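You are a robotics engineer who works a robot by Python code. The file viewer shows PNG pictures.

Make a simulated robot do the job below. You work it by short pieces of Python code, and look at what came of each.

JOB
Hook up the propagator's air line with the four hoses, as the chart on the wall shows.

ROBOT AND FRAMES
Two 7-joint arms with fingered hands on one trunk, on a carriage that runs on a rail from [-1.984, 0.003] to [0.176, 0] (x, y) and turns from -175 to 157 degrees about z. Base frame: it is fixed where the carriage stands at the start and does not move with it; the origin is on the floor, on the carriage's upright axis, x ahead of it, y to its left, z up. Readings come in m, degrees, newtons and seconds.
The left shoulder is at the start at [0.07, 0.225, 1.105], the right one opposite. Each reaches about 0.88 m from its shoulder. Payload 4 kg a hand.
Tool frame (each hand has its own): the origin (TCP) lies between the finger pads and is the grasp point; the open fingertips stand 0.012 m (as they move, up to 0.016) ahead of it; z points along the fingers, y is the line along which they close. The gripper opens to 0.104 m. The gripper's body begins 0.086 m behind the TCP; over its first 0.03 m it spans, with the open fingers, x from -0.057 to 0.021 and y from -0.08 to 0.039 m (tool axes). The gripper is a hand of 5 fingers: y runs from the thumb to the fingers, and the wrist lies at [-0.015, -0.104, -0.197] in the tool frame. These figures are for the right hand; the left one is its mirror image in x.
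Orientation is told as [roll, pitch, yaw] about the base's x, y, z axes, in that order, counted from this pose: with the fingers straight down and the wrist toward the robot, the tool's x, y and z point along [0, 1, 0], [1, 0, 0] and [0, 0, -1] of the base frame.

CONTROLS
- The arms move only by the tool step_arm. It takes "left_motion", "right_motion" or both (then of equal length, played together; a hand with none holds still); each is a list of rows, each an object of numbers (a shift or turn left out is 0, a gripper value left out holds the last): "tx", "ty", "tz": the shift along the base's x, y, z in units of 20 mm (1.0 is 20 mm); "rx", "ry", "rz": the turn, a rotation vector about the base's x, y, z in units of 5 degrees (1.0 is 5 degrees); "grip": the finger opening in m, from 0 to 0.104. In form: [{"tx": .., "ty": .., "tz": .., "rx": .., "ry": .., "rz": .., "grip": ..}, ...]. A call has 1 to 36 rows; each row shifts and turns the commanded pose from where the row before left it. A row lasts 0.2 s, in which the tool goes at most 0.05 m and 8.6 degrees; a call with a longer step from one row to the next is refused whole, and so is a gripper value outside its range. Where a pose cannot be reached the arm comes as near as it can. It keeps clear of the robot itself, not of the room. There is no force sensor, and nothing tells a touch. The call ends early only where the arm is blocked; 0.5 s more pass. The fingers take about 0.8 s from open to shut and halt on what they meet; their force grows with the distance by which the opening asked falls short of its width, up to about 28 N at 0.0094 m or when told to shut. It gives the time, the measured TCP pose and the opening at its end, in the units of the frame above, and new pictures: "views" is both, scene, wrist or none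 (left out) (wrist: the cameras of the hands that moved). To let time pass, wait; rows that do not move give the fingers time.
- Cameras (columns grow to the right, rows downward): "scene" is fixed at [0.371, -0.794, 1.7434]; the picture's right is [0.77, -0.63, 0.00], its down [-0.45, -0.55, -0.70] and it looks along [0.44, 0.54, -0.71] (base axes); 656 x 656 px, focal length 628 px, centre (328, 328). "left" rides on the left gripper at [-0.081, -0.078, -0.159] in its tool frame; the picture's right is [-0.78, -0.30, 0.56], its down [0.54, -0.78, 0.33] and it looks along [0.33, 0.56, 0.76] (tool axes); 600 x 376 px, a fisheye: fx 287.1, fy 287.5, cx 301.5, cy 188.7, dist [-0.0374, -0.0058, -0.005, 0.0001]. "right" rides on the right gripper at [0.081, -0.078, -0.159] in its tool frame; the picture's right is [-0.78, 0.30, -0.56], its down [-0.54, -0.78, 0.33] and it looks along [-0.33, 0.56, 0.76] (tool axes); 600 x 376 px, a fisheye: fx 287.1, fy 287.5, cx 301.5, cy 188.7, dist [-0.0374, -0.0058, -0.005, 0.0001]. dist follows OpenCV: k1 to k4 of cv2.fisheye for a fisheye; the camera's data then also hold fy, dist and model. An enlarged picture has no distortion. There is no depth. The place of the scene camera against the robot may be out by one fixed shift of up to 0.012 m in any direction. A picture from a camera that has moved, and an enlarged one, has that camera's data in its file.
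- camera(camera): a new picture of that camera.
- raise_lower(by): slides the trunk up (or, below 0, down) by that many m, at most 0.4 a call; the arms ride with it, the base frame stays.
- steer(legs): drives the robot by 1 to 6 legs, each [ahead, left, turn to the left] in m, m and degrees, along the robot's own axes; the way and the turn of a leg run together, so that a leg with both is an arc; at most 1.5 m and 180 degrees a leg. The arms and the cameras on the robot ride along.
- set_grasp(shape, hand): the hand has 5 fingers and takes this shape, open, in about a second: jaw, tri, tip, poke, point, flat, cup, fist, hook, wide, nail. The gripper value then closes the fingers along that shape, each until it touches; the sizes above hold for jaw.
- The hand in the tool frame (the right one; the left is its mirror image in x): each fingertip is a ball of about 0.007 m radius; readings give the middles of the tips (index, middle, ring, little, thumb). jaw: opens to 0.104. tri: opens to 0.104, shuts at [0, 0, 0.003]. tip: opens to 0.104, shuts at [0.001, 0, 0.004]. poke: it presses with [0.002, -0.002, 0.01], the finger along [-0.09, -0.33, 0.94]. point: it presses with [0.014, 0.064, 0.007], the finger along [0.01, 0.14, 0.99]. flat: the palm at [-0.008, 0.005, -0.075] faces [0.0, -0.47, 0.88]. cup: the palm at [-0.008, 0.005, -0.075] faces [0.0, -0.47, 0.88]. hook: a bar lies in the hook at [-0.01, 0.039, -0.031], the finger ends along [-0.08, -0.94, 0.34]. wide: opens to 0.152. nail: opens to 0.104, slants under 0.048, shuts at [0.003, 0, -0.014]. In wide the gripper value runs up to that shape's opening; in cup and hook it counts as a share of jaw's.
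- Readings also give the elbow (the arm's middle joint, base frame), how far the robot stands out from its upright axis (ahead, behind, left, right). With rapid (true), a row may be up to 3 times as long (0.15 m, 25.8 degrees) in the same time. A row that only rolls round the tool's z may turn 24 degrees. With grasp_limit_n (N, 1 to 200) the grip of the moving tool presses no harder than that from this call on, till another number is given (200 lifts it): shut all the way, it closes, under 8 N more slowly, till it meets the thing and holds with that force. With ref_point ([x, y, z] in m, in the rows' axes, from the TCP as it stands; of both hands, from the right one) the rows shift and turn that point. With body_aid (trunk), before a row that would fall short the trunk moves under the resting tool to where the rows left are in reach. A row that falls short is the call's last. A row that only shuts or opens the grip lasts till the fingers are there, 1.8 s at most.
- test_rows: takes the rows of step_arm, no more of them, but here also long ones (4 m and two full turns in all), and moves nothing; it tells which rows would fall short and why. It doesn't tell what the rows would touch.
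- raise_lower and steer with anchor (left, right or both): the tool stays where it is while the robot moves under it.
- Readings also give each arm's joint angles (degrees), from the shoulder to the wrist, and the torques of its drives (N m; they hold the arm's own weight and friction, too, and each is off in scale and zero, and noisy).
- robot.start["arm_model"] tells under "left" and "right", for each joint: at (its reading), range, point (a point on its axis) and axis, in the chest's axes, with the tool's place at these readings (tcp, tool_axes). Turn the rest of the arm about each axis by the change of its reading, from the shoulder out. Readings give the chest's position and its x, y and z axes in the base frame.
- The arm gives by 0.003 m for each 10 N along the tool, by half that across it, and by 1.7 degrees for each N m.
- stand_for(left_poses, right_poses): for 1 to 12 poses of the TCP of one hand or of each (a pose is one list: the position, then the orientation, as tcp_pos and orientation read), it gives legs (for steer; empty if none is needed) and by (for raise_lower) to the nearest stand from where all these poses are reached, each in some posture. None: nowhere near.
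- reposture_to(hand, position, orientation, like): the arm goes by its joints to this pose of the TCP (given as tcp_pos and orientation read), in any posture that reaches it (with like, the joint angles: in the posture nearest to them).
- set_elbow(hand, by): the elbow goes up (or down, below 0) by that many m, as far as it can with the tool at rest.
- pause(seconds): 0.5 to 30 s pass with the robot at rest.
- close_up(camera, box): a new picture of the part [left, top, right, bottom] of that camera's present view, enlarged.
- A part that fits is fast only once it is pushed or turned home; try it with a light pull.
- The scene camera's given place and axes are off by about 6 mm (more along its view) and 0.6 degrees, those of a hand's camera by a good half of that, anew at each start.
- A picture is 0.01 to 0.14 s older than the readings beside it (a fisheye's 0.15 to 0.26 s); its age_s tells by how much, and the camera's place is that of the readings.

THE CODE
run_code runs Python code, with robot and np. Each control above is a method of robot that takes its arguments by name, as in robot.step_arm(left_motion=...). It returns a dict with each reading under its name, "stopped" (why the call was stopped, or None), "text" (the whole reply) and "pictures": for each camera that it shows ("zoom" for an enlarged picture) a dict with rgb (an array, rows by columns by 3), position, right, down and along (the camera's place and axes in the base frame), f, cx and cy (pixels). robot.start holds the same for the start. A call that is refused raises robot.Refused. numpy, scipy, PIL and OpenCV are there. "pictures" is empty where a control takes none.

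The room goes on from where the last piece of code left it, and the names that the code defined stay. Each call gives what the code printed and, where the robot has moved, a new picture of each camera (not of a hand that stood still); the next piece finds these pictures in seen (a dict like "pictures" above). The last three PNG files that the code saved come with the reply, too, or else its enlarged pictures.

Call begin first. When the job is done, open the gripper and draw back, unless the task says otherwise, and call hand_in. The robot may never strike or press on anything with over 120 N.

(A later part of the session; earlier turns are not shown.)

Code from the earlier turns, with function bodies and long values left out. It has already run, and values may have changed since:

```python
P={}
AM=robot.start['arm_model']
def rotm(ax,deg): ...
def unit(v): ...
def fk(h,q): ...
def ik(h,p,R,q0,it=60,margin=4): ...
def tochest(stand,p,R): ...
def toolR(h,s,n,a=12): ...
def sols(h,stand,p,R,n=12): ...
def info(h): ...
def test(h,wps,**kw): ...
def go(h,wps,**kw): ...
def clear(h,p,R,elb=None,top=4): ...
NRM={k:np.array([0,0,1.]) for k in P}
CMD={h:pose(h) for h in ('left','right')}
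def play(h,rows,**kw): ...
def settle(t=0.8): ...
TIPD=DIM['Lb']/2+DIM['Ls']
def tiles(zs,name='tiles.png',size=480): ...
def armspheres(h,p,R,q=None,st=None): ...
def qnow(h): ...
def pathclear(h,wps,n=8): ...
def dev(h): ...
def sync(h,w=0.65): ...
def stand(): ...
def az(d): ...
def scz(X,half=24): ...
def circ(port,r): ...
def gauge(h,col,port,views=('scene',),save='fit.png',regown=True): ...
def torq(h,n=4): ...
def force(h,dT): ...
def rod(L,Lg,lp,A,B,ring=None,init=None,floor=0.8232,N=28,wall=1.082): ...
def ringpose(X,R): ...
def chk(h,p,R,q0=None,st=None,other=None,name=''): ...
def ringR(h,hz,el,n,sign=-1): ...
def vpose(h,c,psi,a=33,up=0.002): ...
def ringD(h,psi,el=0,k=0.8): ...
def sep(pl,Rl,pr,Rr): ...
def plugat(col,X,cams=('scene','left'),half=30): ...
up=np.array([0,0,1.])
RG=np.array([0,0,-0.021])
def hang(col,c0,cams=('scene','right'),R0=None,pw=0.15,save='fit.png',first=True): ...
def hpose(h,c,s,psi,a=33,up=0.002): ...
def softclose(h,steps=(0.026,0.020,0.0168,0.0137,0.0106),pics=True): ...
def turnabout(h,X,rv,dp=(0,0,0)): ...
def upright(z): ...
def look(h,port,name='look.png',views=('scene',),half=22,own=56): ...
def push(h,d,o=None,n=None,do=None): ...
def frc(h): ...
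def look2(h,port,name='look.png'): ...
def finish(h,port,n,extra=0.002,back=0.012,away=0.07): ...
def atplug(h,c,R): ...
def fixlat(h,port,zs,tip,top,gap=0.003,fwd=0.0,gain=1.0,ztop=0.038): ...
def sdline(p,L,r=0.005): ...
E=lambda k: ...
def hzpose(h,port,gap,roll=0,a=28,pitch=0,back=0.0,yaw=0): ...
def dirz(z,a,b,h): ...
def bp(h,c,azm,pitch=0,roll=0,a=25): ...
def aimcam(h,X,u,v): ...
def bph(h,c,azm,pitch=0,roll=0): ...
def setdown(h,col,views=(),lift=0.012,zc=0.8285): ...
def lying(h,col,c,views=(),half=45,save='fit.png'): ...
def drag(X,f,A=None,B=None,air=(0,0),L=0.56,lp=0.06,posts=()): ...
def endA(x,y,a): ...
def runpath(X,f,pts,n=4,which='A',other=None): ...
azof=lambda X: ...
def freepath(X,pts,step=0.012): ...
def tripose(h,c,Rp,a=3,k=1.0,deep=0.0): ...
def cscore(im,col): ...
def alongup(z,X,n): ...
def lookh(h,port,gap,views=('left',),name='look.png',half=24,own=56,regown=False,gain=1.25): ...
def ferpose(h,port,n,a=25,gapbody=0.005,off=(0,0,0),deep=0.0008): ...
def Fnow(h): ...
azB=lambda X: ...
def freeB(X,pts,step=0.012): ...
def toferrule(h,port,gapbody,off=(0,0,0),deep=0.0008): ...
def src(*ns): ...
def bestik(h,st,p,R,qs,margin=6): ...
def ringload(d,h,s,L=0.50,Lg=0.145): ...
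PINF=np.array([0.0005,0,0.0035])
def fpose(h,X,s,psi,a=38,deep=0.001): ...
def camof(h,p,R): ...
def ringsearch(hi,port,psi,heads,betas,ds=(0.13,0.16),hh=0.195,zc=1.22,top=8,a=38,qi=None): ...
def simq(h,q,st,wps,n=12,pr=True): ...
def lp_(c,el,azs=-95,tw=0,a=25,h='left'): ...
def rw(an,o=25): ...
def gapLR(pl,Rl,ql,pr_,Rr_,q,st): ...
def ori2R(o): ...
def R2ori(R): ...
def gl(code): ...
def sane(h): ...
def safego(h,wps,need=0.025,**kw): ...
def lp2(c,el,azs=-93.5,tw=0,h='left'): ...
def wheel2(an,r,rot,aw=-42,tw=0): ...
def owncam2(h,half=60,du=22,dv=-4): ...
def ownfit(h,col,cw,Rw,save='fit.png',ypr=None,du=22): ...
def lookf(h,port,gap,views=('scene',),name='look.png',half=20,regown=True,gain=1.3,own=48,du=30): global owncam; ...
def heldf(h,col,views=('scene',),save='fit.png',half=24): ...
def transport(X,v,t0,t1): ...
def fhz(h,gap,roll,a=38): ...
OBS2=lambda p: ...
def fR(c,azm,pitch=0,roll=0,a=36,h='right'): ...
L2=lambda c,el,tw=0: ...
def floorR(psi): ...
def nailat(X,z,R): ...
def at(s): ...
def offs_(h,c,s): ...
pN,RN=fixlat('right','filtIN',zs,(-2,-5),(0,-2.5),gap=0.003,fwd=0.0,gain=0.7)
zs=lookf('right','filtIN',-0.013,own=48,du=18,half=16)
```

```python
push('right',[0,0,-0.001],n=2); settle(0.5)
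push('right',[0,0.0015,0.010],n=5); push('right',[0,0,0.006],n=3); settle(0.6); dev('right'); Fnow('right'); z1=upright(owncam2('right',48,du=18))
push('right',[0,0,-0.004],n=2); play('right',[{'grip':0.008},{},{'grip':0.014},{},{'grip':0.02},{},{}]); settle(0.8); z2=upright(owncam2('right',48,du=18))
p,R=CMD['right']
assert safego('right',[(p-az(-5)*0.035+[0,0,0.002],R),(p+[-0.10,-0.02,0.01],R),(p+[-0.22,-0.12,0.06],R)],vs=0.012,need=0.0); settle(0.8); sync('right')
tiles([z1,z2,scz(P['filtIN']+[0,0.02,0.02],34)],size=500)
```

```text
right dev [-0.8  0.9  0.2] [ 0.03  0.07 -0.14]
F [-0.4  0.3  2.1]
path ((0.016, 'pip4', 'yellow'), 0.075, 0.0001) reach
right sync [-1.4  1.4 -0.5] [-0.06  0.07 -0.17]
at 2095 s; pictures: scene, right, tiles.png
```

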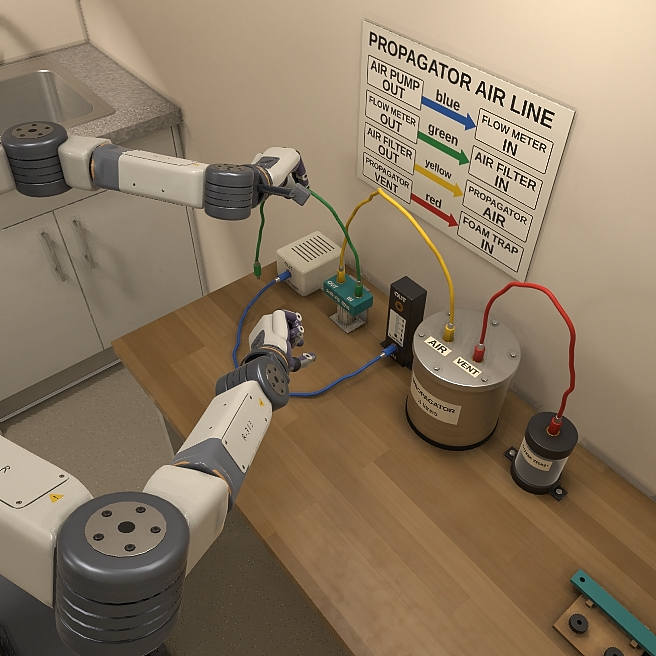

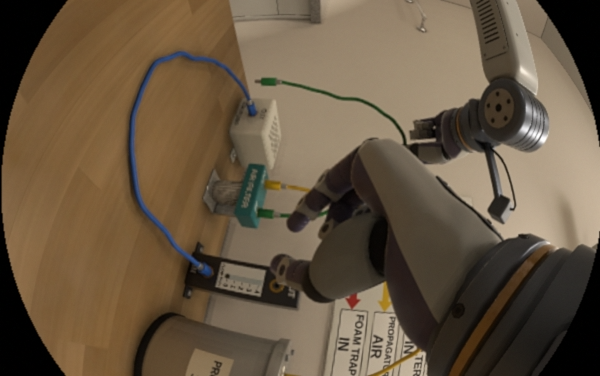

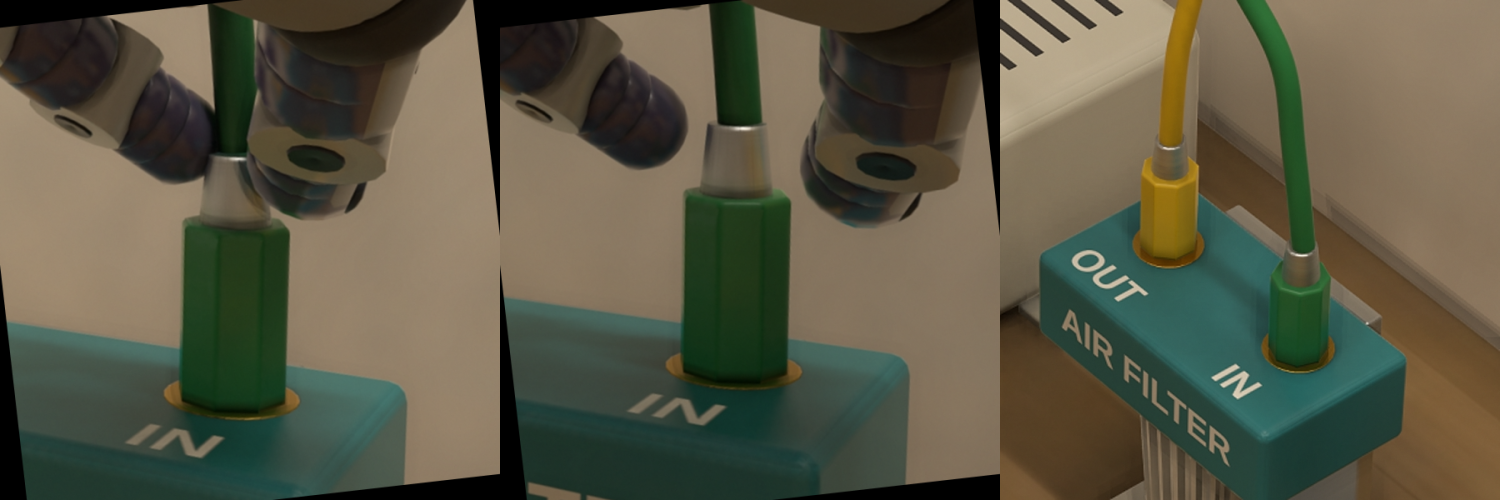

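```python
A_=(P['filtIN']+[0,0,0.035],up); be=155
Wp=[((0.775,-0.032,0.93),(0,0,-1)),((0.765,-0.12,0.935),(0.1,-0.4,-0.9)),((0.785,-0.20,0.94),(0.4,-0.68,-0.6)),((0.84,-0.247,0.952),(0.8,-0.55,-0.25)),((0.895,-0.25,0.963),(0.98,-0.18,-0.03)),((0.935,-0.246,0.965),(1,0,0))]
X=np.array([A_[0],A_[0]+az(be)*0.02+[0,0,0.12],A_[0]+az(be)*0.12+[0,0,0.18],A_[0]+az(be)*0.22+[0,0,0.11],Wp[0][0]])
psi1=15; f1=rotm(az(be+90),-180)@az(psi1); FR=[]; SH=[]
for c,s in Wp:
    s=unit(s); X0=X+(np.array(c)-X[-1])*np.linspace(0,1,len(X))[:,None]
    Xp_,_=rod(0.48,0.135,0.2,A_,(c,None),init=X0,N=20); X,M=rod(0.48,0.135,0.2,A_,(c,-s),init=X0,N=20)
    f=transport(X,f1,up,s); FR.append((np.array(c),s,f)); SH.append(X.copy())
    print(c,'natural',np.round(unit(Xp_[-1]-Xp_[-2]),2),'M',M[1],'fingers',np.round(f,2),'mid',np.round(X[10],2))
pathG=[]
for c,s,f in FR:
    R=toolR('right',s,f,36); pathG.append((c+s*0.003-R@PINF,R))
for (p,R),X in zip(pathG,SH):
    sc,sr=armspheres('right',p,R); print(clear('right',p,R)[:2],'hose %.3f'%min(sdline(c,X[:-3],0.004)-r for c,r in zip(sc[:-1],sr[:-1])))
for hd,zc in ((1,1.25),(10,1.25)):
    st=(0.175,hd,zc); print(st)
    for mg,q in sols('right',st,*pathG[0],n=14)[:3]: simq('right',q,st,pathG); print()
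```

```text
(0.775, -0.032, 0.93) natural [-0.68 -0.61  0.42] M [0. 0. 0.] fingers [0.97 0.26 0.  ] mid [ 0.88 -0.08  1.11]
(0.765, -0.12, 0.935) natural [-0.37 -0.81  0.45] M [-2.9  1.  -0.8] fingers [ 0.66  0.71 -0.24] mid [ 0.87 -0.05  1.1 ]
(0.785, -0.2, 0.94) natural [-0.02 -0.87  0.49] M [-4.3 -0.5 -2.2] fingers [ 0.23  0.72 -0.66] mid [ 0.85 -0.04  1.05]
(0.84, -0.247, 0.952) natural [ 0.32 -0.76  0.57] M [-2.9 -2.6 -3.5] fingers [-0.01  0.4  -0.92] mid [ 0.82 -0.07  1.02]
(0.895, -0.25, 0.963) natural [ 0.5  -0.57  0.66] M [-0.8 -3.8 -3.9] fingers [ 0.    0.17 -0.99] mid [ 0.81 -0.09  1.  ]
(0.935, -0.246, 0.965) natural [ 0.58 -0.41  0.71] M [ 0.  -4.4 -2.6] fingers [-0.    0.15 -0.99] mid [ 0.81 -0.11  1.  ]
[(0.108, 'cam', 'table'), (0.111, 'pip1', 'table')] hose 0.015
[(0.112, 'pip1', 'table'), (0.134, 'thb2', 'table')] hose 0.018
[(0.124, 'pip1', 'table'), (0.125, 'cam', 'yellow')] hose 0.021
[(0.065, 'cam', 'yellow'), (0.118, 'pip1', 'prop')] hose 0.023
[(0.061, 'pip1', 'prop'), (0.063, 'cam', 'yellow')] hose 0.024
[(0.035, 'pip1', 'prop'), (0.041, 'cam', 'yellow')] hose 0.022
(0.175, 1, 1.25)
  q [  45.   39.  -63.  101. -116.   29.  105.] e 0.0001
  q [ 62.  44. -70.  90. -81.  63.  54.] e 0.0000 elb [ 0.48 -0.44  1.13]
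  q [ 83.  35. -93.  75. -84.  88.  28.] e 0.0000 elb [ 0.54 -0.4   1.21]
  q [  91.   26. -110.   69. -101.   91.    5.] e 0.0000 elb [ 0.56 -0.35  1.25]
  q [  91.   26. -113.   72. -122.   82.   -9.] e 0.0000 elb [ 0.56 -0.35  1.25]
  q [  89.   26. -111.   67. -127.   74.  -20.] e 0.0000 elb [ 0.57 -0.35  1.24]

  q [  29.   29.  -39.  101. -119.   45.   91.] e 0.0000
  q [ 53.  41. -57.  90. -88.  71.  55.] e 0.0000 elb [ 0.47 -0.43  1.1 ]
  q [ 81.  35. -90.  75. -85.  89.  28.] e 0.0000 elb [ 0.54 -0.4   1.21]
  q [  91.   26. -110.   69. -101.   91.    5.] e 0.0000 elb [ 0.56 -0.35  1.25]
  q [  91.   26. -113.   72. -122.   82.   -9.] e 0.0000 elb [ 0.56 -0.35  1.25]
  q [  89.   26. -111.   67. -127.   74.  -20.] e 0.0000 elb [ 0.57 -0.35  1.24]

  q [  79.   41. -110.  101.   17.   -7.   -4.] e 0.0000
  q [ 101.   39. -130.   90.  -35.   36.   32.] e 0.0002 elb [ 0.52 -0.42  1.29]
  q [  88.   35. -102.   75.  -78.   84.   27.] e 0.0002 elb [ 0.54 -0.4   1.24]
  q [  92.   26. -110.   69. -101.   90.    5.] e 0.0000 elb [ 0.56 -0.35  1.25]
  q [  91.   26. -113.   72. -122.   82.   -9.] e 0.0000 elb [ 0.56 -0.35  1.25]
  q [  89.   26. -111.   67. -127.   74.  -20.] e 0.0000 elb [ 0.57 -0.35  1.24]

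(0.175, 10, 1.25)
  q [  14.   27.  -17.  108. -123.   54.   87.] e 0.0000
  q [ 38.  50. -39.  98. -92.  74.  57.] e 0.0000 elb [ 0.48 -0.43  1.08]
  q [ 74.  50. -80.  85. -89.  92.  32.] e 0.0000 elb [ 0.55 -0.42  1.19]
  q [  91.   42. -108.   80. -104.   93.    9.] e 0.0000 elb [ 0.58 -0.37  1.25]
  q [  91.   41. -112.   83. -125.   86.   -5.] e 0.0000 elb [ 0.58 -0.37  1.25]
  q [  89.   41. -109.   78. -131.   77.  -16.] e 0.0000 elb [ 0.58 -0.37  1.24]

  q [ 57.  56. -83. 108.  46. -16. -44.] e 0.0000
  q [  64.   59.  -76.   98.  105.  -55. -125.] e 0.0001 elb [ 0.5  -0.46  1.17]
  q [  75.   50.  -82.   85.   92.  -91. -148.] e 0.0001 elb [ 0.55 -0.42  1.19]
  q [  92.   42. -110.   80.   77.  -92. -170.] e 0.0039 elb [ 0.58 -0.37  1.25]
  q [ 105.   34. -135.   83.   68.  -74. -170.] e 0.0405 elb [ 0.59 -0.34  1.31]
  q [ 108.   29. -145.   78.   70.  -59. -170.] e 0.0664 elb [ 0.6  -0.31  1.33]

  q [  83.   53. -116.  108.  -16.  -11.   30.] e 0.0001
  q [  93.   58. -116.   98.  -56.   41.   46.] e 0.0002 elb [ 0.52 -0.45  1.25]
  q [ 85.  50. -97.  85. -82.  85.  31.] e 0.0001 elb [ 0.55 -0.41  1.23]
  q [  92.   42. -109.   80. -103.   92.    9.] e 0.0000 elb [ 0.58 -0.37  1.25]
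  q [  91.   41. -112.   83. -125.   86.   -5.] e 0.0000 elb [ 0.58 -0.37  1.25]
  q [  89.   41. -109.   78. -131.   77.  -16.] e 0.0000 elb [ 0.58 -0.37  1.24]
at 2095 s; pictures: none, as the robot has not moved
```

```python
import inspect
names=[k for k,v in globals().items() if callable(v) and getattr(v,'__module__',None) in (None,'__main__',globals().get('__name__')) and not k.startswith('_')]
print(names)
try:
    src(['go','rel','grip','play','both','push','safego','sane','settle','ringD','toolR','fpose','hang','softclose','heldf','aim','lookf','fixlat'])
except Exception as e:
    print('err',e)
```

```text
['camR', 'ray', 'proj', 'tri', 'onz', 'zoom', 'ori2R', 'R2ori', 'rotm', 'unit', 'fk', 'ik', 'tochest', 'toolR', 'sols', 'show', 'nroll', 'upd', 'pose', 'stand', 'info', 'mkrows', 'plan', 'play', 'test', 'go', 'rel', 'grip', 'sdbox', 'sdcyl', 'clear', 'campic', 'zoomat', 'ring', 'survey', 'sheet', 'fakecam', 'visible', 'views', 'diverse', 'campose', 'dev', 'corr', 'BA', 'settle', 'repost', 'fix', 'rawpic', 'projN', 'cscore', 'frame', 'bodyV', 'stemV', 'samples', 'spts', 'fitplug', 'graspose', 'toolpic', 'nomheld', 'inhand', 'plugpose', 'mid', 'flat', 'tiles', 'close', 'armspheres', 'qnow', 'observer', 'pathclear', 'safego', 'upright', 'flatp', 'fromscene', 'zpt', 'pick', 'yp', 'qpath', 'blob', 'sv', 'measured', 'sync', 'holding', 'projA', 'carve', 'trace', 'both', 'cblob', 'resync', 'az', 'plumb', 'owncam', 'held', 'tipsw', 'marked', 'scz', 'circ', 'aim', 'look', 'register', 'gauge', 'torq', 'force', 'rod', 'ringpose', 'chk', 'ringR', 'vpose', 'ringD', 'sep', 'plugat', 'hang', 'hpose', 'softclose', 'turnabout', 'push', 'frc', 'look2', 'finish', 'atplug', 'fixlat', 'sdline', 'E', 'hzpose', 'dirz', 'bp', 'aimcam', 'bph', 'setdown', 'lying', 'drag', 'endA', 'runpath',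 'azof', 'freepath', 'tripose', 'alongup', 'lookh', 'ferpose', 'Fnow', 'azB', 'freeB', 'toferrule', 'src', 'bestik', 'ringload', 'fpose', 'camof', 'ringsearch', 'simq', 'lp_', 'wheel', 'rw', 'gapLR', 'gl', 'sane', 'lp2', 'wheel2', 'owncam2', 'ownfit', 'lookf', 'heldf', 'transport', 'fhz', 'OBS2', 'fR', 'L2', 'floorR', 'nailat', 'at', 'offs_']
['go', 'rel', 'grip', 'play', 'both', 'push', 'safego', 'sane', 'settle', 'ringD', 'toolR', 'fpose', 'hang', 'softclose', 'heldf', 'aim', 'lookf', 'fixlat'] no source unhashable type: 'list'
at 2095 s; pictures: none, as the robot has not moved
```

```python
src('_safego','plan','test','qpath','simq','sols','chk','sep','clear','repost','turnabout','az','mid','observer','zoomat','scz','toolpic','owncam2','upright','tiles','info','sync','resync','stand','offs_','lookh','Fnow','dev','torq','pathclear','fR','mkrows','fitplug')
print(FR); print(pathG); print(P); print(NRM); print(PINF,TIPD)
info()
```

```text
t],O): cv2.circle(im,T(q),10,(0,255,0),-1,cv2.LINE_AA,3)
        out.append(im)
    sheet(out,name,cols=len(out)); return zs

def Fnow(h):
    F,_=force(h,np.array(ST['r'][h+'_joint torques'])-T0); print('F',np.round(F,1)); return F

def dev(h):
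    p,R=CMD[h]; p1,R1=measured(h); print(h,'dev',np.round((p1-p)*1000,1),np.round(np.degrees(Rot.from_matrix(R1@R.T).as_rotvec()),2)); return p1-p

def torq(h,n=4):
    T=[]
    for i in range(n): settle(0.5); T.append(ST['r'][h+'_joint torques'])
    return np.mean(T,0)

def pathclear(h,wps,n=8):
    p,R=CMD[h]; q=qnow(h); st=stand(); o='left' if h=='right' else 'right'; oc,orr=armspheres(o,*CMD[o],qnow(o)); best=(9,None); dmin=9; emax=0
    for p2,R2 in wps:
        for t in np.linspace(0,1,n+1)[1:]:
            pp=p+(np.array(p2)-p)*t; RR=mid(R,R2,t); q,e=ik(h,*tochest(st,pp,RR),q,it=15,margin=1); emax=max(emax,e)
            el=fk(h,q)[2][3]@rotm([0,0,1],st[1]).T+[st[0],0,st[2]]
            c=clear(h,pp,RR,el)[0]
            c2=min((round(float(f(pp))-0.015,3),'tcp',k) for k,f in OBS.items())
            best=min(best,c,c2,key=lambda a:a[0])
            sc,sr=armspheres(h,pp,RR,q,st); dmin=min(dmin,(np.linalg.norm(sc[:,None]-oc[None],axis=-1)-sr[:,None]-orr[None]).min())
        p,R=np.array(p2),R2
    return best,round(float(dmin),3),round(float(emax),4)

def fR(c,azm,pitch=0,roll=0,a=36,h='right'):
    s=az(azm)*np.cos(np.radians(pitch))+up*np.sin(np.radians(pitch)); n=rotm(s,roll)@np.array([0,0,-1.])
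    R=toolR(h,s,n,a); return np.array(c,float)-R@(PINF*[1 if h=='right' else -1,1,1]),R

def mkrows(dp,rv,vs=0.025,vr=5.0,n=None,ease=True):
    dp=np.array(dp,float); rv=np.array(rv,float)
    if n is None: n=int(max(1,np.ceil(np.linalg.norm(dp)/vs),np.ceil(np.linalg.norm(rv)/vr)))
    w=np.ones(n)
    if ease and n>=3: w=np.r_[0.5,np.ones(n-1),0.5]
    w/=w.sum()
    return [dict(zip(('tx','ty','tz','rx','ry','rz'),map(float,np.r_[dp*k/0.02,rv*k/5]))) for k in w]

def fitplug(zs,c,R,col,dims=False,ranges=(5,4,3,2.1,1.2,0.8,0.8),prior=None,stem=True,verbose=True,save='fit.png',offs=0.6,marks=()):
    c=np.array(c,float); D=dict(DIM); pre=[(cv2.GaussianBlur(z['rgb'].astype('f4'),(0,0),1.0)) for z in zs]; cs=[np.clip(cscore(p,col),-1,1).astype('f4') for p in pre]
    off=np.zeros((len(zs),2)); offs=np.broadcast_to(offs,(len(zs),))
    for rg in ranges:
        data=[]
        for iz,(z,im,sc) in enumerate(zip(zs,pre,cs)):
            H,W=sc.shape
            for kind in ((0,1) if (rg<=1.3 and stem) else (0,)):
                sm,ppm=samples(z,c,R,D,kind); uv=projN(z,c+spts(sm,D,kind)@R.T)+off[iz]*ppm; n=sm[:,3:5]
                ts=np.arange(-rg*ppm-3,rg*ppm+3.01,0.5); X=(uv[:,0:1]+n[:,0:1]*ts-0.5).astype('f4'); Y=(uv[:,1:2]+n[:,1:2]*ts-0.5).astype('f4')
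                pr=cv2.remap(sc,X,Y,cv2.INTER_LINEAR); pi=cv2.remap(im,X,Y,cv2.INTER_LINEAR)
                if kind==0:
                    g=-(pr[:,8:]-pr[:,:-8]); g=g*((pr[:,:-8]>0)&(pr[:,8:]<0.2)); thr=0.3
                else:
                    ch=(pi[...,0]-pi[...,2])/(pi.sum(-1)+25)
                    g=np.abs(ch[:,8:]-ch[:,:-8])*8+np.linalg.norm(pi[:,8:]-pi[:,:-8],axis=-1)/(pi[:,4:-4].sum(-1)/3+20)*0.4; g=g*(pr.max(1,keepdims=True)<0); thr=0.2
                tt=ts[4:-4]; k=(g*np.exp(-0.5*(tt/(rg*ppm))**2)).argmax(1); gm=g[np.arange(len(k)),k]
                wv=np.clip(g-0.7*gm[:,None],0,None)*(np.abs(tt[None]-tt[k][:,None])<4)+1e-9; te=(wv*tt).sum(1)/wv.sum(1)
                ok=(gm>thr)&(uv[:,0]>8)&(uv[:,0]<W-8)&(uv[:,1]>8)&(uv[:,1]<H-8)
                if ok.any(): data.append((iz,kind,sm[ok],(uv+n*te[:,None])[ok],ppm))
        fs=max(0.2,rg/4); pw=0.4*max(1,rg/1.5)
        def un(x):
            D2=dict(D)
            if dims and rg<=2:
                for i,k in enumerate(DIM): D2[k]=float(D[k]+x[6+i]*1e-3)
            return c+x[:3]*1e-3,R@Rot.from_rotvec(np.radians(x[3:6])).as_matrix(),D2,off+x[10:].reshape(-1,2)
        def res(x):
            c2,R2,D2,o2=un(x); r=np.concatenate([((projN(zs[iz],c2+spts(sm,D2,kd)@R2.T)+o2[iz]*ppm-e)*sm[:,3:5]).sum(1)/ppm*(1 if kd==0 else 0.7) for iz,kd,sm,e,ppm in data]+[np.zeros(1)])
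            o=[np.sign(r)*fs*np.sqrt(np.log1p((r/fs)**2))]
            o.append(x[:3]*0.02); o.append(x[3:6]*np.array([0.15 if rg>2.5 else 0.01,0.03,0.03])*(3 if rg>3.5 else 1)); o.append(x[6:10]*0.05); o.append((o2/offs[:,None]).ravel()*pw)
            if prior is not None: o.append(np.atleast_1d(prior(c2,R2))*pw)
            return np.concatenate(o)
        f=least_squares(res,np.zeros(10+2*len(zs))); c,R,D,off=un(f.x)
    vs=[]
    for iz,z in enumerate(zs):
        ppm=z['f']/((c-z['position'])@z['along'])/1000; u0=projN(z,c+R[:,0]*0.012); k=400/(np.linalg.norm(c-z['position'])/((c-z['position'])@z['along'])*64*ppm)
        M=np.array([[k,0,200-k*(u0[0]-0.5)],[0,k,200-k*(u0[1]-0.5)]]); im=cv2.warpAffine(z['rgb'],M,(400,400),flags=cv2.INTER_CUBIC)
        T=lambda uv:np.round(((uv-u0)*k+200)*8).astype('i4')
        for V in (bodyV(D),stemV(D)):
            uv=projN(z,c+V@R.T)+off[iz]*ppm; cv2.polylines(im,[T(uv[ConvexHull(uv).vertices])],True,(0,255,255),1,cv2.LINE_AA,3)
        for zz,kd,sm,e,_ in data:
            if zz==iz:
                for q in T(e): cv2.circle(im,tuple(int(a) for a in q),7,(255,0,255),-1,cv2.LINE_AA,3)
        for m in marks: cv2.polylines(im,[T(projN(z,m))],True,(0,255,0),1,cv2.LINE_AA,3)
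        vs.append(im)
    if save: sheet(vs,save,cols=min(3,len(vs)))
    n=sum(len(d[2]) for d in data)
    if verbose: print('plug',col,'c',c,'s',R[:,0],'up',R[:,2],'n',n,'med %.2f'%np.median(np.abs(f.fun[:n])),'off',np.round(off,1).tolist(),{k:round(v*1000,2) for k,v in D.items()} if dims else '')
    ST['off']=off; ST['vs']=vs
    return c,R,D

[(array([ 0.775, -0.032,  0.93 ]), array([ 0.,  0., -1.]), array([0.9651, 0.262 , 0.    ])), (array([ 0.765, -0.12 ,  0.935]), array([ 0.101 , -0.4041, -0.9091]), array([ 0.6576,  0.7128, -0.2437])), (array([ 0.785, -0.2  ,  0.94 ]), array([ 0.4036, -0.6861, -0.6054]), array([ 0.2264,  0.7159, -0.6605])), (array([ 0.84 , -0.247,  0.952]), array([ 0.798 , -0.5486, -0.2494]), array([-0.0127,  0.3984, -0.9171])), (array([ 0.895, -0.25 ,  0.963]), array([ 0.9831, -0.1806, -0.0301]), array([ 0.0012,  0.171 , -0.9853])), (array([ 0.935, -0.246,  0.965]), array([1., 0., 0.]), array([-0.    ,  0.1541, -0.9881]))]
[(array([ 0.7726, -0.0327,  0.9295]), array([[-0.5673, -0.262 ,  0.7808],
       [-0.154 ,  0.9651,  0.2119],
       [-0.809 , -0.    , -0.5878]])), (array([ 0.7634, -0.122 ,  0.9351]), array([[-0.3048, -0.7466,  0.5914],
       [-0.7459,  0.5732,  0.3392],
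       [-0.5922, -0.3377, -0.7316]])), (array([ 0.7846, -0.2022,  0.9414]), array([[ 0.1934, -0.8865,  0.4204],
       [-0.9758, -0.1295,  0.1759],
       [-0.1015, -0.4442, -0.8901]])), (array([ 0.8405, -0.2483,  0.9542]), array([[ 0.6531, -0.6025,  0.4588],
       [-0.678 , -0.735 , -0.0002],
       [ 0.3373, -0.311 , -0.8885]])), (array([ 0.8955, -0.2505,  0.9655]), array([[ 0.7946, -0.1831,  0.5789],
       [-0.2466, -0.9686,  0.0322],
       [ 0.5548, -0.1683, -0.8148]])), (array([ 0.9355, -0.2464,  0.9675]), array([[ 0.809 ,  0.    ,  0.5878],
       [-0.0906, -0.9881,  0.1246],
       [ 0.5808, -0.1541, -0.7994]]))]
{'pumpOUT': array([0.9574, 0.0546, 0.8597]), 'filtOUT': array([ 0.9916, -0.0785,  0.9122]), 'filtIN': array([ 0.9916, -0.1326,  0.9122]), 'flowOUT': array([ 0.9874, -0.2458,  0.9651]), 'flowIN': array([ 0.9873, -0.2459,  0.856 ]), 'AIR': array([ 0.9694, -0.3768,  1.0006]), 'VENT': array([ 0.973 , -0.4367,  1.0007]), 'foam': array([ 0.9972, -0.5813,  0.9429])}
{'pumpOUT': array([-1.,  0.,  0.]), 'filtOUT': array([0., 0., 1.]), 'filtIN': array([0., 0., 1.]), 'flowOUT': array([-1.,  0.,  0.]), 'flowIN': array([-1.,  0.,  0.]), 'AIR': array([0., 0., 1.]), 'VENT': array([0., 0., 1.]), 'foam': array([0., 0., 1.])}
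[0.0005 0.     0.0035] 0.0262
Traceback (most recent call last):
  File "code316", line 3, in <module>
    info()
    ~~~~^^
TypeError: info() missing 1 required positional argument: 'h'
at 2095 s; pictures: none, as the robot has not moved
```

```python
from PIL import Image
r=robot.camera(camera='scene'); Image.fromarray(r['pictures']['scene']['rgb']).resize((1000,1000)).save('s.png')
r=robot.camera(camera='left'); Image.fromarray(r['pictures']['left']['rgb']).save('l.png')
r=robot.camera(camera='right'); Image.fromarray(r['pictures']['right']['rgb']).save('r.png')
```

```text
at 2095 s; pictures: s.png, l.png, r.png
```

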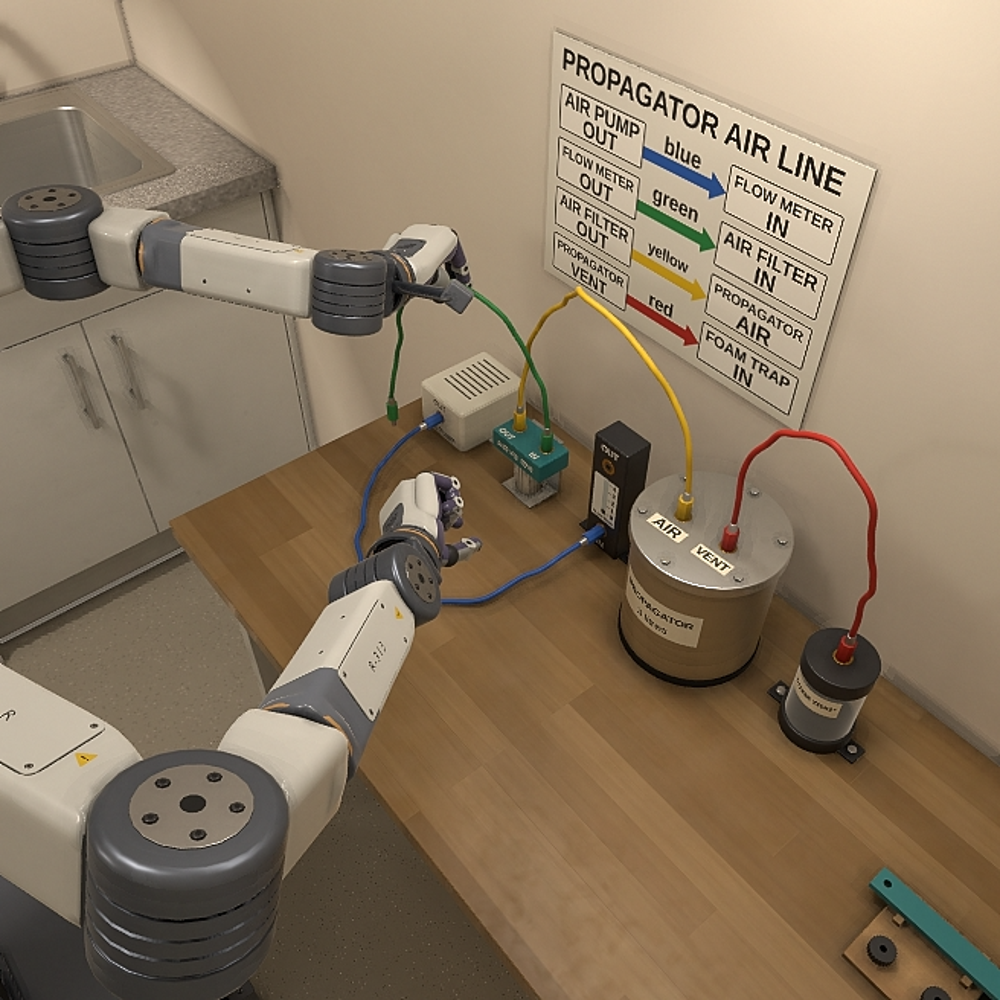

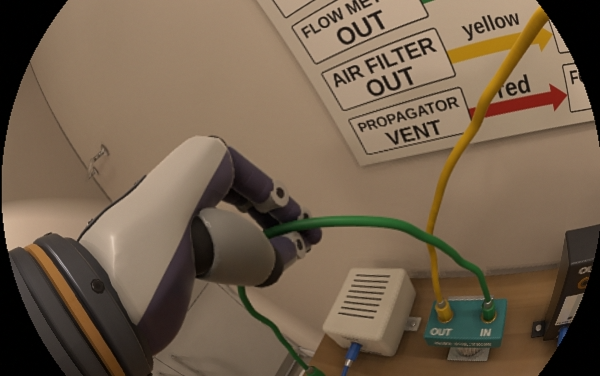

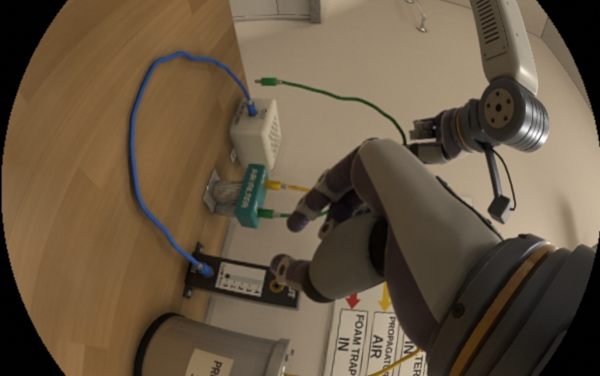

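```python
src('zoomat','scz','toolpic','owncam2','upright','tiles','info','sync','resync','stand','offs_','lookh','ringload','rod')
info('left'); info('right'); print(RG, CMD)
```

```text
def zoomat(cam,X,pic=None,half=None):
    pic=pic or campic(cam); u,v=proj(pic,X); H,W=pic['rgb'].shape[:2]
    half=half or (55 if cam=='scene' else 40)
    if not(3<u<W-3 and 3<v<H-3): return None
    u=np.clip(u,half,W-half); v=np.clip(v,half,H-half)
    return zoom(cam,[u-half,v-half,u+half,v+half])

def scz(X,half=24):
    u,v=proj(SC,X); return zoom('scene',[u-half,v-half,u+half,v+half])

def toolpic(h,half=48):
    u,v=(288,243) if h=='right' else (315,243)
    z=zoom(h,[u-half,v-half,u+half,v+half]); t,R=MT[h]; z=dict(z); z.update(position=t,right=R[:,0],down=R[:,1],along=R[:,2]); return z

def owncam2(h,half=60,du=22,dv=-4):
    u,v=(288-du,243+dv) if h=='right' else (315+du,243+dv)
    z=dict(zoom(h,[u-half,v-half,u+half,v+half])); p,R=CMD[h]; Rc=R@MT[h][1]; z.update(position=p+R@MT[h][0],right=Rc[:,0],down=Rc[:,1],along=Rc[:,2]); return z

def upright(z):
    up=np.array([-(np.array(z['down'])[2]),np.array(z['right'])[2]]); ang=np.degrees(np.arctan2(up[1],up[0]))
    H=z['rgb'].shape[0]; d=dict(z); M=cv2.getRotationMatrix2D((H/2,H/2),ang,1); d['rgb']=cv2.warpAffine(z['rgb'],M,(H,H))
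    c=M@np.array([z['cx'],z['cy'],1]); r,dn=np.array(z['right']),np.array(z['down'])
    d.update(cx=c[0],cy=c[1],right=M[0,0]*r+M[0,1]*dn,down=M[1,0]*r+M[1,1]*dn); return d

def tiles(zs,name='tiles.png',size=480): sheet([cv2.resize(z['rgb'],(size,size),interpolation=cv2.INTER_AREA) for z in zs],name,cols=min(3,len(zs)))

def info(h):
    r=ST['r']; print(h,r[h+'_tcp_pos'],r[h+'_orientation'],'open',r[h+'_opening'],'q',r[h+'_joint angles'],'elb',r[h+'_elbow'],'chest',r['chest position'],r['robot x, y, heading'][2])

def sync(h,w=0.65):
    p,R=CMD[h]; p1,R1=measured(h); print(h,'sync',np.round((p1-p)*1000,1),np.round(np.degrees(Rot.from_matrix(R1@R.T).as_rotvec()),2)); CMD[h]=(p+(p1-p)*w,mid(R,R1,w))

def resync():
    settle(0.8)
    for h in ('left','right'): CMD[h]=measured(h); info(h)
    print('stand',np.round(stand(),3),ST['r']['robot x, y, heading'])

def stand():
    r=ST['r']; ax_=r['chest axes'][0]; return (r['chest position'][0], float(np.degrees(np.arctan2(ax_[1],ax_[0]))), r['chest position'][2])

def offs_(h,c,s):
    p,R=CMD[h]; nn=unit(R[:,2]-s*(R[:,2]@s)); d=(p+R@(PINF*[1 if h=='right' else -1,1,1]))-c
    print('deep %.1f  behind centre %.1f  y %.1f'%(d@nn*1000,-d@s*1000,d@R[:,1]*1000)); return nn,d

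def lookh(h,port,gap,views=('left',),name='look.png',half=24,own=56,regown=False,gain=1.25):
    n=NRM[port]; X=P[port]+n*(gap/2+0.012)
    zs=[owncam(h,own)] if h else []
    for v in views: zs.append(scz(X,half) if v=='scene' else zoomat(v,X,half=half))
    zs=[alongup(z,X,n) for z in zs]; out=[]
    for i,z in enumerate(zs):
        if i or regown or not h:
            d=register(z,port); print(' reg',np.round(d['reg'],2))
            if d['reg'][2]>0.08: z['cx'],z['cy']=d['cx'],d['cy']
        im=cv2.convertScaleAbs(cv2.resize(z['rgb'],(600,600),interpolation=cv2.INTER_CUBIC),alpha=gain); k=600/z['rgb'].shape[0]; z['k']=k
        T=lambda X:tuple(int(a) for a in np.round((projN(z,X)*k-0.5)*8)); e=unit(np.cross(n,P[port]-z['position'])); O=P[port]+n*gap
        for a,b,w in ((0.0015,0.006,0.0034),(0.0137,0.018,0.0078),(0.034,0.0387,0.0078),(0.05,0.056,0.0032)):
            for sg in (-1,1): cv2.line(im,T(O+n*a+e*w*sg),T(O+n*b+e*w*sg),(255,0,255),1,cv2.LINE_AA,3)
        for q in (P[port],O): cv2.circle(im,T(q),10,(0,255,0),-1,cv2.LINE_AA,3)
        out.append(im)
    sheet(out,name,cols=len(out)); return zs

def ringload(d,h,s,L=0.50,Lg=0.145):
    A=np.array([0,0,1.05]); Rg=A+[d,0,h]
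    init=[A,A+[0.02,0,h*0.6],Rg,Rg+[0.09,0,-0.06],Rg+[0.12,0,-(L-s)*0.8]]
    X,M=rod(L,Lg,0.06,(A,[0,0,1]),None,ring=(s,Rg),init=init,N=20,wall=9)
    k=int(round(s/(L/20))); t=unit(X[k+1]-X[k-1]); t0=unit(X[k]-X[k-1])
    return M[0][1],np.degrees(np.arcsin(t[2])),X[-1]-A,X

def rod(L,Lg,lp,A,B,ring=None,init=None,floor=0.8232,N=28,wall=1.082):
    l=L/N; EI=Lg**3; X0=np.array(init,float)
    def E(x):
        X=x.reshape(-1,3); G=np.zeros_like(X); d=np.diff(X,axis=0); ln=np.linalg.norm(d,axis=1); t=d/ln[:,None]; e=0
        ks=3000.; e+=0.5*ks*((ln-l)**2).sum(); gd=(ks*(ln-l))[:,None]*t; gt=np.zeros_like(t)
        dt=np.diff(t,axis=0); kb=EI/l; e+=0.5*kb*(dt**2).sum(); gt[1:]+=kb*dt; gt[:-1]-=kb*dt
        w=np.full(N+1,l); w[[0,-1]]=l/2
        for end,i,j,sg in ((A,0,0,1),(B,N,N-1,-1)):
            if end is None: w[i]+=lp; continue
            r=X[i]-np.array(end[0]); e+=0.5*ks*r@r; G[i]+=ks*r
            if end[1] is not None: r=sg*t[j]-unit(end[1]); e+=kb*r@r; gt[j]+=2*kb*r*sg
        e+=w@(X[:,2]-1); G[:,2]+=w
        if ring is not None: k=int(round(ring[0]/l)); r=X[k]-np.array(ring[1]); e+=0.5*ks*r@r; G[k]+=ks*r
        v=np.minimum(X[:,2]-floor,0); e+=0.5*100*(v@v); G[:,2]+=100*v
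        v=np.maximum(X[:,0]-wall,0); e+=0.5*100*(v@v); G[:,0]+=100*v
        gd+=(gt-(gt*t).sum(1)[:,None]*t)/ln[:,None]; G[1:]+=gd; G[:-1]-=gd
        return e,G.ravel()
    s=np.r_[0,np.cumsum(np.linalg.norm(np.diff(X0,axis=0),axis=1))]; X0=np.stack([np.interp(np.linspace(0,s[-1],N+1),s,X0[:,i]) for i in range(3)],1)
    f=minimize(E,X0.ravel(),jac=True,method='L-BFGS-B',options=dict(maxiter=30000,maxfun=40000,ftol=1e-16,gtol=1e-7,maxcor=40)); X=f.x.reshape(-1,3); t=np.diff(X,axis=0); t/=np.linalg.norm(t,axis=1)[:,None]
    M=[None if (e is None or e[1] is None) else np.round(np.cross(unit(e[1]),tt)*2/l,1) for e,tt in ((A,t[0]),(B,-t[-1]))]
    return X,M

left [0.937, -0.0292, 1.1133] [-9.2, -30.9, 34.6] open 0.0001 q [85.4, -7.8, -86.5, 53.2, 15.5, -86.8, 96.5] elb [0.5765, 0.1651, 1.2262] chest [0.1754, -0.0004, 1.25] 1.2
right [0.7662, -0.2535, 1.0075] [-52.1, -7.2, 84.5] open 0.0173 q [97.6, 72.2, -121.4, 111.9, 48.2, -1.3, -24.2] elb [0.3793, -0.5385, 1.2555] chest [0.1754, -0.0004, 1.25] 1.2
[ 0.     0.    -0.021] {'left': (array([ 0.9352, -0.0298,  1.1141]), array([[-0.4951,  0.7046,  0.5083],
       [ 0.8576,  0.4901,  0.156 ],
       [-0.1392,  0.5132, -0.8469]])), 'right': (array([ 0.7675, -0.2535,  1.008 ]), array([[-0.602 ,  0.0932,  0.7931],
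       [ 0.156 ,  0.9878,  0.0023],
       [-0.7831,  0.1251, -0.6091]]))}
at 2095 s; pictures: none, as the robot has not moved
```

```python
settle(0.5)
st=stand(); print(st)
def ringAt(beta,d,z,psi,el=8,k=0.6):
    X=P['filtIN']*[1,1,0]+az(beta)*d+[0,0,z]; R=ringD('left',psi,el,k); return X-R@(RG*[-1,1,1]),R
for beta,psi in ((140,40),(150,45),(155,50),(155,58)):
    pl,Rl=ringAt(beta,0.118,1.125,psi)
    print(beta,psi,np.round(pl,3),pathclear('left',[(pl,Rl)]))
    ql=chk('left',pl,Rl)
    X=P['filtIN']*[1,1,0]+az(beta)*0.24+[0,0,0.93]
    pr,Rr=fpose('right',X,[0,0,-1],15,35)
    qr,e=ik('right',*tochest(st,pr,Rr),np.array([45,39,-63,101,-116,29,105.]),it=80,margin=3)
    a,ar=armspheres('left',pl,Rl,ql,st); b,br=armspheres('right',pr,Rr,qr,st)
    print('   plug',np.round(X,3),'qr',np.round(qr),e,'sep %.3f'%(np.linalg.norm(a[:,None]-b[None],axis=-1)-ar[:,None]-br[None]).min(),clear('right',pr,Rr))
print(AM['right']['range'])
print('--- from now'); simq('right',qnow('right'),st,[CMD['right']]+pathG)
print('--- alt'); simq('right',[45,39,-63,101,-116,29,105],st,pathG)
```

```text
(0.1754, 1.1746338456940655, 1.25)
140 40 [ 0.911 -0.052  1.107] ((0.082, 'tcp', 'yellow'), 0.084, 0.0001)
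 [ 0.911 -0.052  1.107] q [ 84. -18. -84.  42.  12. -95. 100.] e 0.0001 other 0.084 [(0.102, 'pip1', 'yellow'), (0.108, 'cam', 'yellow')]
   plug [0.808 0.022 0.93 ] qr [  45.   28.  -59.   92. -120.   34.  103.] 5.706689281381516e-05 sep 0.049 [(0.107, 'cam', 'table'), (0.114, 'pip1', 'table'), (0.116, 'thb2', 'table'), (0.131, 'thb', 'table')]
150 45 [ 0.899 -0.068  1.107] ((0.082, 'tcp', 'yellow'), 0.068, 0.0396)
 [ 0.899 -0.068  1.107] q [ 85. -20. -85.  33.  13. -97. 102.] e 0.0593 other 0.068 [(0.102, 'cam', 'yellow'), (0.102, 'pip1', 'yellow')]
   plug [ 0.784 -0.013  0.93 ] qr [  41.   34.  -57.   99. -119.   34.  103.] 5.548666649656228e-05 sep 0.068 [(0.107, 'cam', 'table'), (0.114, 'pip1', 'table'), (0.116, 'thb2', 'table'), (0.131, 'thb', 'table')]
155 50 [ 0.894 -0.076  1.107] ((0.081, 'tcp', 'yellow'), 0.061, 0.1146)
 [ 0.894 -0.076  1.107] q [ 85. -20. -86.  25.  14. -99. 103.] e 0.1262 other 0.061 [(0.09, 'cam', 'yellow'), (0.102, 'pip1', 'yellow')]
   plug [ 0.774 -0.031  0.93 ] qr [  40.   37.  -56.  102. -118.   33.  102.] 5.405972711464203e-05 sep 0.080 [(0.107, 'cam', 'table'), (0.114, 'pip1', 'table'), (0.116, 'thb2', 'table'), (0.131, 'thb', 'table')]
155 58 [ 0.893 -0.075  1.107] ((0.068, 'cam', 'yellow'), 0.06, 0.1715)
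 [ 0.893 -0.075  1.107] q [  86.  -20.  -85.   17.   15. -102.  106.] e 0.1824 other 0.060 [(0.068, 'cam', 'yellow'), (0.105, 'pip1', 'yellow')]
   plug [ 0.774 -0.031  0.93 ] qr [  40.   37.  -56.  102. -118.   33.  102.] 5.405972711464203e-05 sep 0.093 [(0.107, 'cam', 'table'), (0.114, 'pip1', 'table'), (0.116, 'thb2', 'table'), (0.131, 'thb', 'table')]
[[-66.0, 170.0], [-23.0, 147.0], [-147.0, 147.0], [2.0, 144.0], [-164.0, 164.0], [-115.0, 115.0], [-172.0, 172.0]]
--- from now
  q [  97.   72. -120.  112.   54.   -1.  -30.] e 0.0002
  q [ 69.  43. -95. 101.  51. -13. -46.] e 0.0002 elb [ 0.5  -0.44  1.15]
  q [ 105.   36. -136.   90.  -26.   34.   26.] e 0.0003 elb [ 0.53 -0.41  1.31]
  q [  89.   35. -103.   75.  -77.   83.   27.] e 0.0002 elb [ 0.54 -0.4   1.24]
  q [  92.   27. -110.   70. -101.   90.    5.] e 0.0000 elb [ 0.56 -0.35  1.25]
  q [  91.   27. -113.   73. -122.   83.   -9.] e 0.0000 elb [ 0.57 -0.35  1.25]
  q [  89.   26. -111.   67. -127.   74.  -20.] e 0.0000 elb [ 0.57 -0.35  1.24]
--- alt
  q [  41.   38.  -58.  101. -116.   33.  102.] e 0.0001
  q [ 60.  44. -67.  90. -83.  65.  55.] e 0.0000 elb [ 0.48 -0.44  1.13]
  q [ 82.  36. -92.  75. -84.  89.  28.] e 0.0000 elb [ 0.54 -0.4   1.21]
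  q [  91.   27. -110.   70. -101.   91.    5.] e 0.0000 elb [ 0.56 -0.35  1.25]
  q [  91.   27. -113.   73. -122.   83.   -9.] e 0.0000 elb [ 0.57 -0.35  1.25]
  q [  89.   26. -111.   67. -127.   74.  -20.] e 0.0000 elb [ 0.57 -0.35  1.24]
at 2096 s; pictures: scene
```

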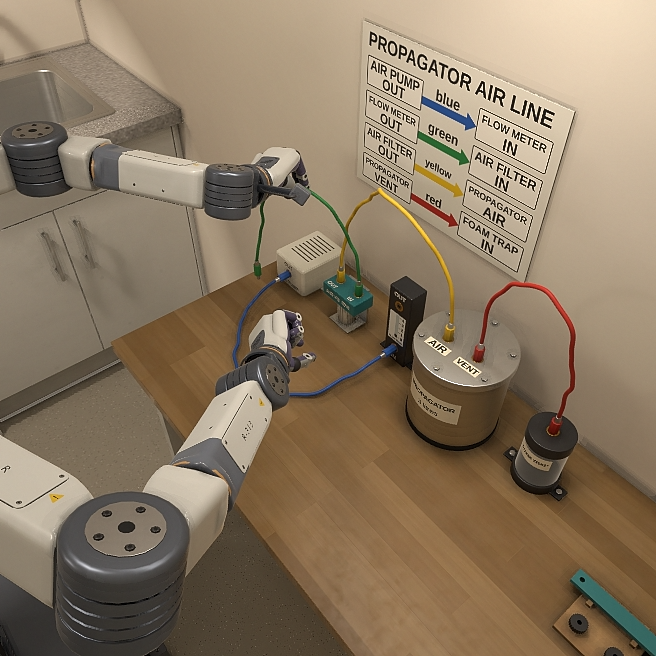

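```python
for beta,psi,el,k in ((145,35,8,0.6),(150,30,8,0.6),(150,35,8,0.6),(150,35,8,0.45),(150,38,0,0.45),(145,40,0,0.4),(155,35,0,0.4)):
    pl,Rl=ringAt(beta,0.118,1.125,psi,el,k)
    print(beta,psi,el,k,np.round(pl,3),pathclear('left',[(pl,Rl)]), 'every row is in reach' in test('left',[(pl,Rl)]))
    ql=chk('left',pl,Rl)
    X=P['filtIN']*[1,1,0]+az(beta-3)*0.24+[0,0,0.93]
    pr,Rr=fpose('right',X,[0,0,-1],15,35)
    qr,e=ik('right',*tochest(st,pr,Rr),np.array([45,39,-63,101,-116,29,105.]),it=80,margin=3)
    a,ar=armspheres('left',pl,Rl,ql,st); b,br=armspheres('right',pr,Rr,qr,st)
    print('   plug',np.round(X,3),'qr',np.round(qr),'sep %.3f'%(np.linalg.norm(a[:,None]-b[None],axis=-1)-ar[:,None]-br[None]).min())
```

```text
145 35 8 0.6 [ 0.905 -0.061  1.107] ((0.082, 'tcp', 'yellow'), 0.087, 0.0001) True
 [ 0.905 -0.061  1.107] q [ 83. -14. -84.  50.  12. -94.  99.] e 0.0001 other 0.087 [(0.099, 'pip1', 'yellow'), (0.114, 'thb2', 'yellow')]
   plug [0.802 0.015 0.93 ] qr [  44.   29.  -58.   94. -120.   34.  103.] sep 0.052
150 30 8 0.6 [ 0.9   -0.07   1.107] ((0.081, 'tcp', 'yellow'), 0.091, 0.0) True
 [ 0.9   -0.07   1.107] q [ 83. -12. -84.  56.  12. -93.  98.] e 0.0000 other 0.091 [(0.097, 'pip1', 'yellow'), (0.12, 'thb2', 'yellow')]
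   plug [ 0.79  -0.002  0.93 ] qr [  42.   32.  -57.   97. -120.   34.  103.] sep 0.059
150 35 8 0.6 [ 0.9   -0.069  1.107] ((0.081, 'tcp', 'yellow'), 0.082, 0.0001) True
 [ 0.9   -0.069  1.107] q [ 83. -16. -85.  49.  12. -95.  99.] e 0.0001 other 0.082 [(0.098, 'pip1', 'yellow'), (0.118, 'thb2', 'yellow')]
   plug [ 0.79  -0.002  0.93 ] qr [  42.   32.  -57.   97. -120.   34.  103.] sep 0.056
150 35 8 0.45 [ 0.898 -0.071  1.106] ((0.081, 'tcp', 'yellow'), 0.104, 0.0001) True
 [ 0.898 -0.071  1.106] q [ 86. -14. -84.  49.  20. -94.  98.] e 0.0001 other 0.104 [(0.096, 'pip1', 'yellow'), (0.119, 'kn1', 'yellow')]
   plug [ 0.79  -0.002  0.93 ] qr [  42.   32.  -57.   97. -120.   34.  103.] sep 0.077
150 38 0 0.45 [ 0.896 -0.068  1.106] ((0.082, 'tcp', 'yellow'), 0.098, 0.0001) True
 [ 0.896 -0.068  1.106] q [ 88. -20. -86.  36.  23. -94.  91.] e 0.0206 other 0.098 [(0.093, 'pip1', 'yellow'), (0.107, 'cam', 'yellow')]
   plug [ 0.79  -0.002  0.93 ] qr [  42.   32.  -57.   97. -120.   34.  103.] sep 0.080
145 40 0 0.4 [ 0.901 -0.06   1.106] ((0.083, 'tcp', 'yellow'), 0.109, 0.009) False
 [ 0.901 -0.06   1.106] q [ 89. -20. -86.  32.  26. -93.  90.] e 0.0314 other 0.109 [(0.094, 'pip1', 'yellow'), (0.097, 'cam', 'yellow')]
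   plug [0.802 0.015 0.93 ] qr [  44.   29.  -58.   94. -120.   34.  103.] sep 0.085
155 35 0 0.4 [ 0.891 -0.078  1.106] ((0.081, 'tcp', 'yellow'), 0.104, 0.0001) True
 [ 0.891 -0.078  1.106] q [ 88. -20. -86.  39.  27. -93.  90.] e 0.0031 other 0.104 [(0.09, 'pip1', 'yellow'), (0.109, 'kn1', 'yellow')]
   plug [ 0.78 -0.02  0.93] qr [  40.   35.  -56.  100. -119.   33.  102.] sep 0.090
at 2096 s; pictures: scene
```

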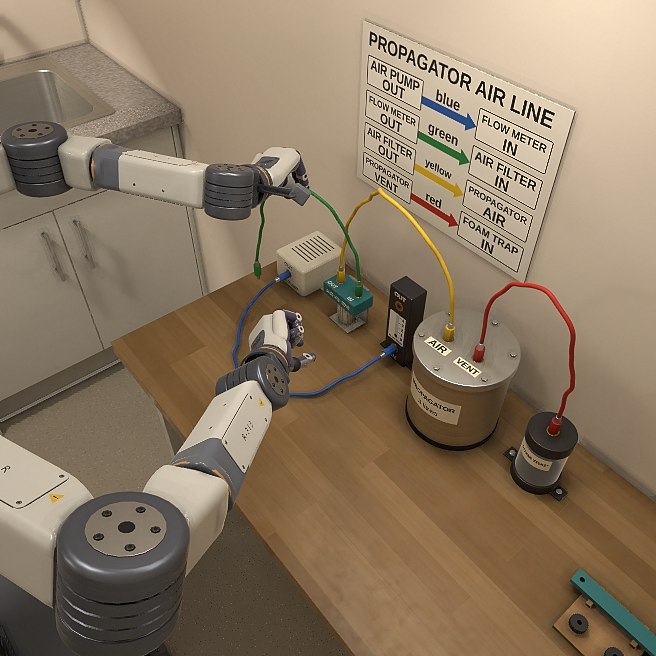

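```python
Rr=fpose('right',[0,0,0],[0,0,-1],15,35)[1]
p1=np.array([0.68,-0.25,1.04])
assert safego('right',[(p1,CMD['right'][1])],vs=0.02)
settle(0.5); info('right')
q,e=ik('right',*tochest(stand(),p1+[0.0,0.03,0],Rr),np.array([45,39,-63,101,-116,29,105.]),it=80,margin=3); print(np.round(q),e)
for m,qq in sols('right',stand(),p1+[0,0.03,0],Rr,n=20): print(round(m),np.round(qq))
# joint-line check
q0=qnow('right'); st=stand()
for t in np.linspace(0,1,7):
    qq=q0+(q-q0)*t; x,Rx,_,_=fk('right',qq); Q=rotm([0,0,1],st[1]); pp=Q@x+[st[0],0,st[2]]; print(np.round(pp,3),clear('right',pp,Q@Rx)[0])
```

```text
path ((0.173, 'tcp', 'prop'), 0.122, 0.0002) reach
right [0.6806, -0.2507, 1.0386] [-52.1, -7.2, 84.5] open 0.0173 q [105.4, 87.0, -125.0, 129.8, 52.9, -9.8, -32.7] elb [0.2958, -0.5617, 1.2484] chest [0.1755, -0.0004, 1.2499] 1.2
[ 41.  82. -54. 123. -67.  26.  73.] 2.064327009706813e-05
21 [ 107.   82. -125.  123.  -50.   17.   59.]
21 [ 30.  80. -41. 123. -71.  28.  75.]
21 [-38. 115.  10. 123.  35.  14. -18.]
21 [  10.   22.   16.  123. -105.   90.   78.]
21 [   8.   31.   11.  123.   79.  -80. -100.]
21 [  9.  69. -13. 123.  99. -40. -99.]
21 [  40.   81.  -53.  123.  112.  -26. -107.]
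21 [  74.   83.  -89.  123.  120.  -21. -112.]
19 [-47. 105.  25. 123. -20.  12.  32.]
8 [120. -14. 139. 123. -70. -99. 133.]
[ 0.68  -0.25   1.039] (0.219, 'thb2', 'table')
[ 0.696 -0.237  1.067] (0.228, 'cam', 'table')
[ 0.698 -0.218  1.087] (0.226, 'cam', 'table')
[ 0.692 -0.201  1.094] (0.225, 'cam', 'table')
[ 0.683 -0.192  1.086] (0.224, 'cam', 'table')
[ 0.678 -0.197  1.066] (0.223, 'cam', 'table')
[ 0.68 -0.22  1.04] (0.221, 'pip1', 'table')
at 2098 s; pictures: scene, right
```

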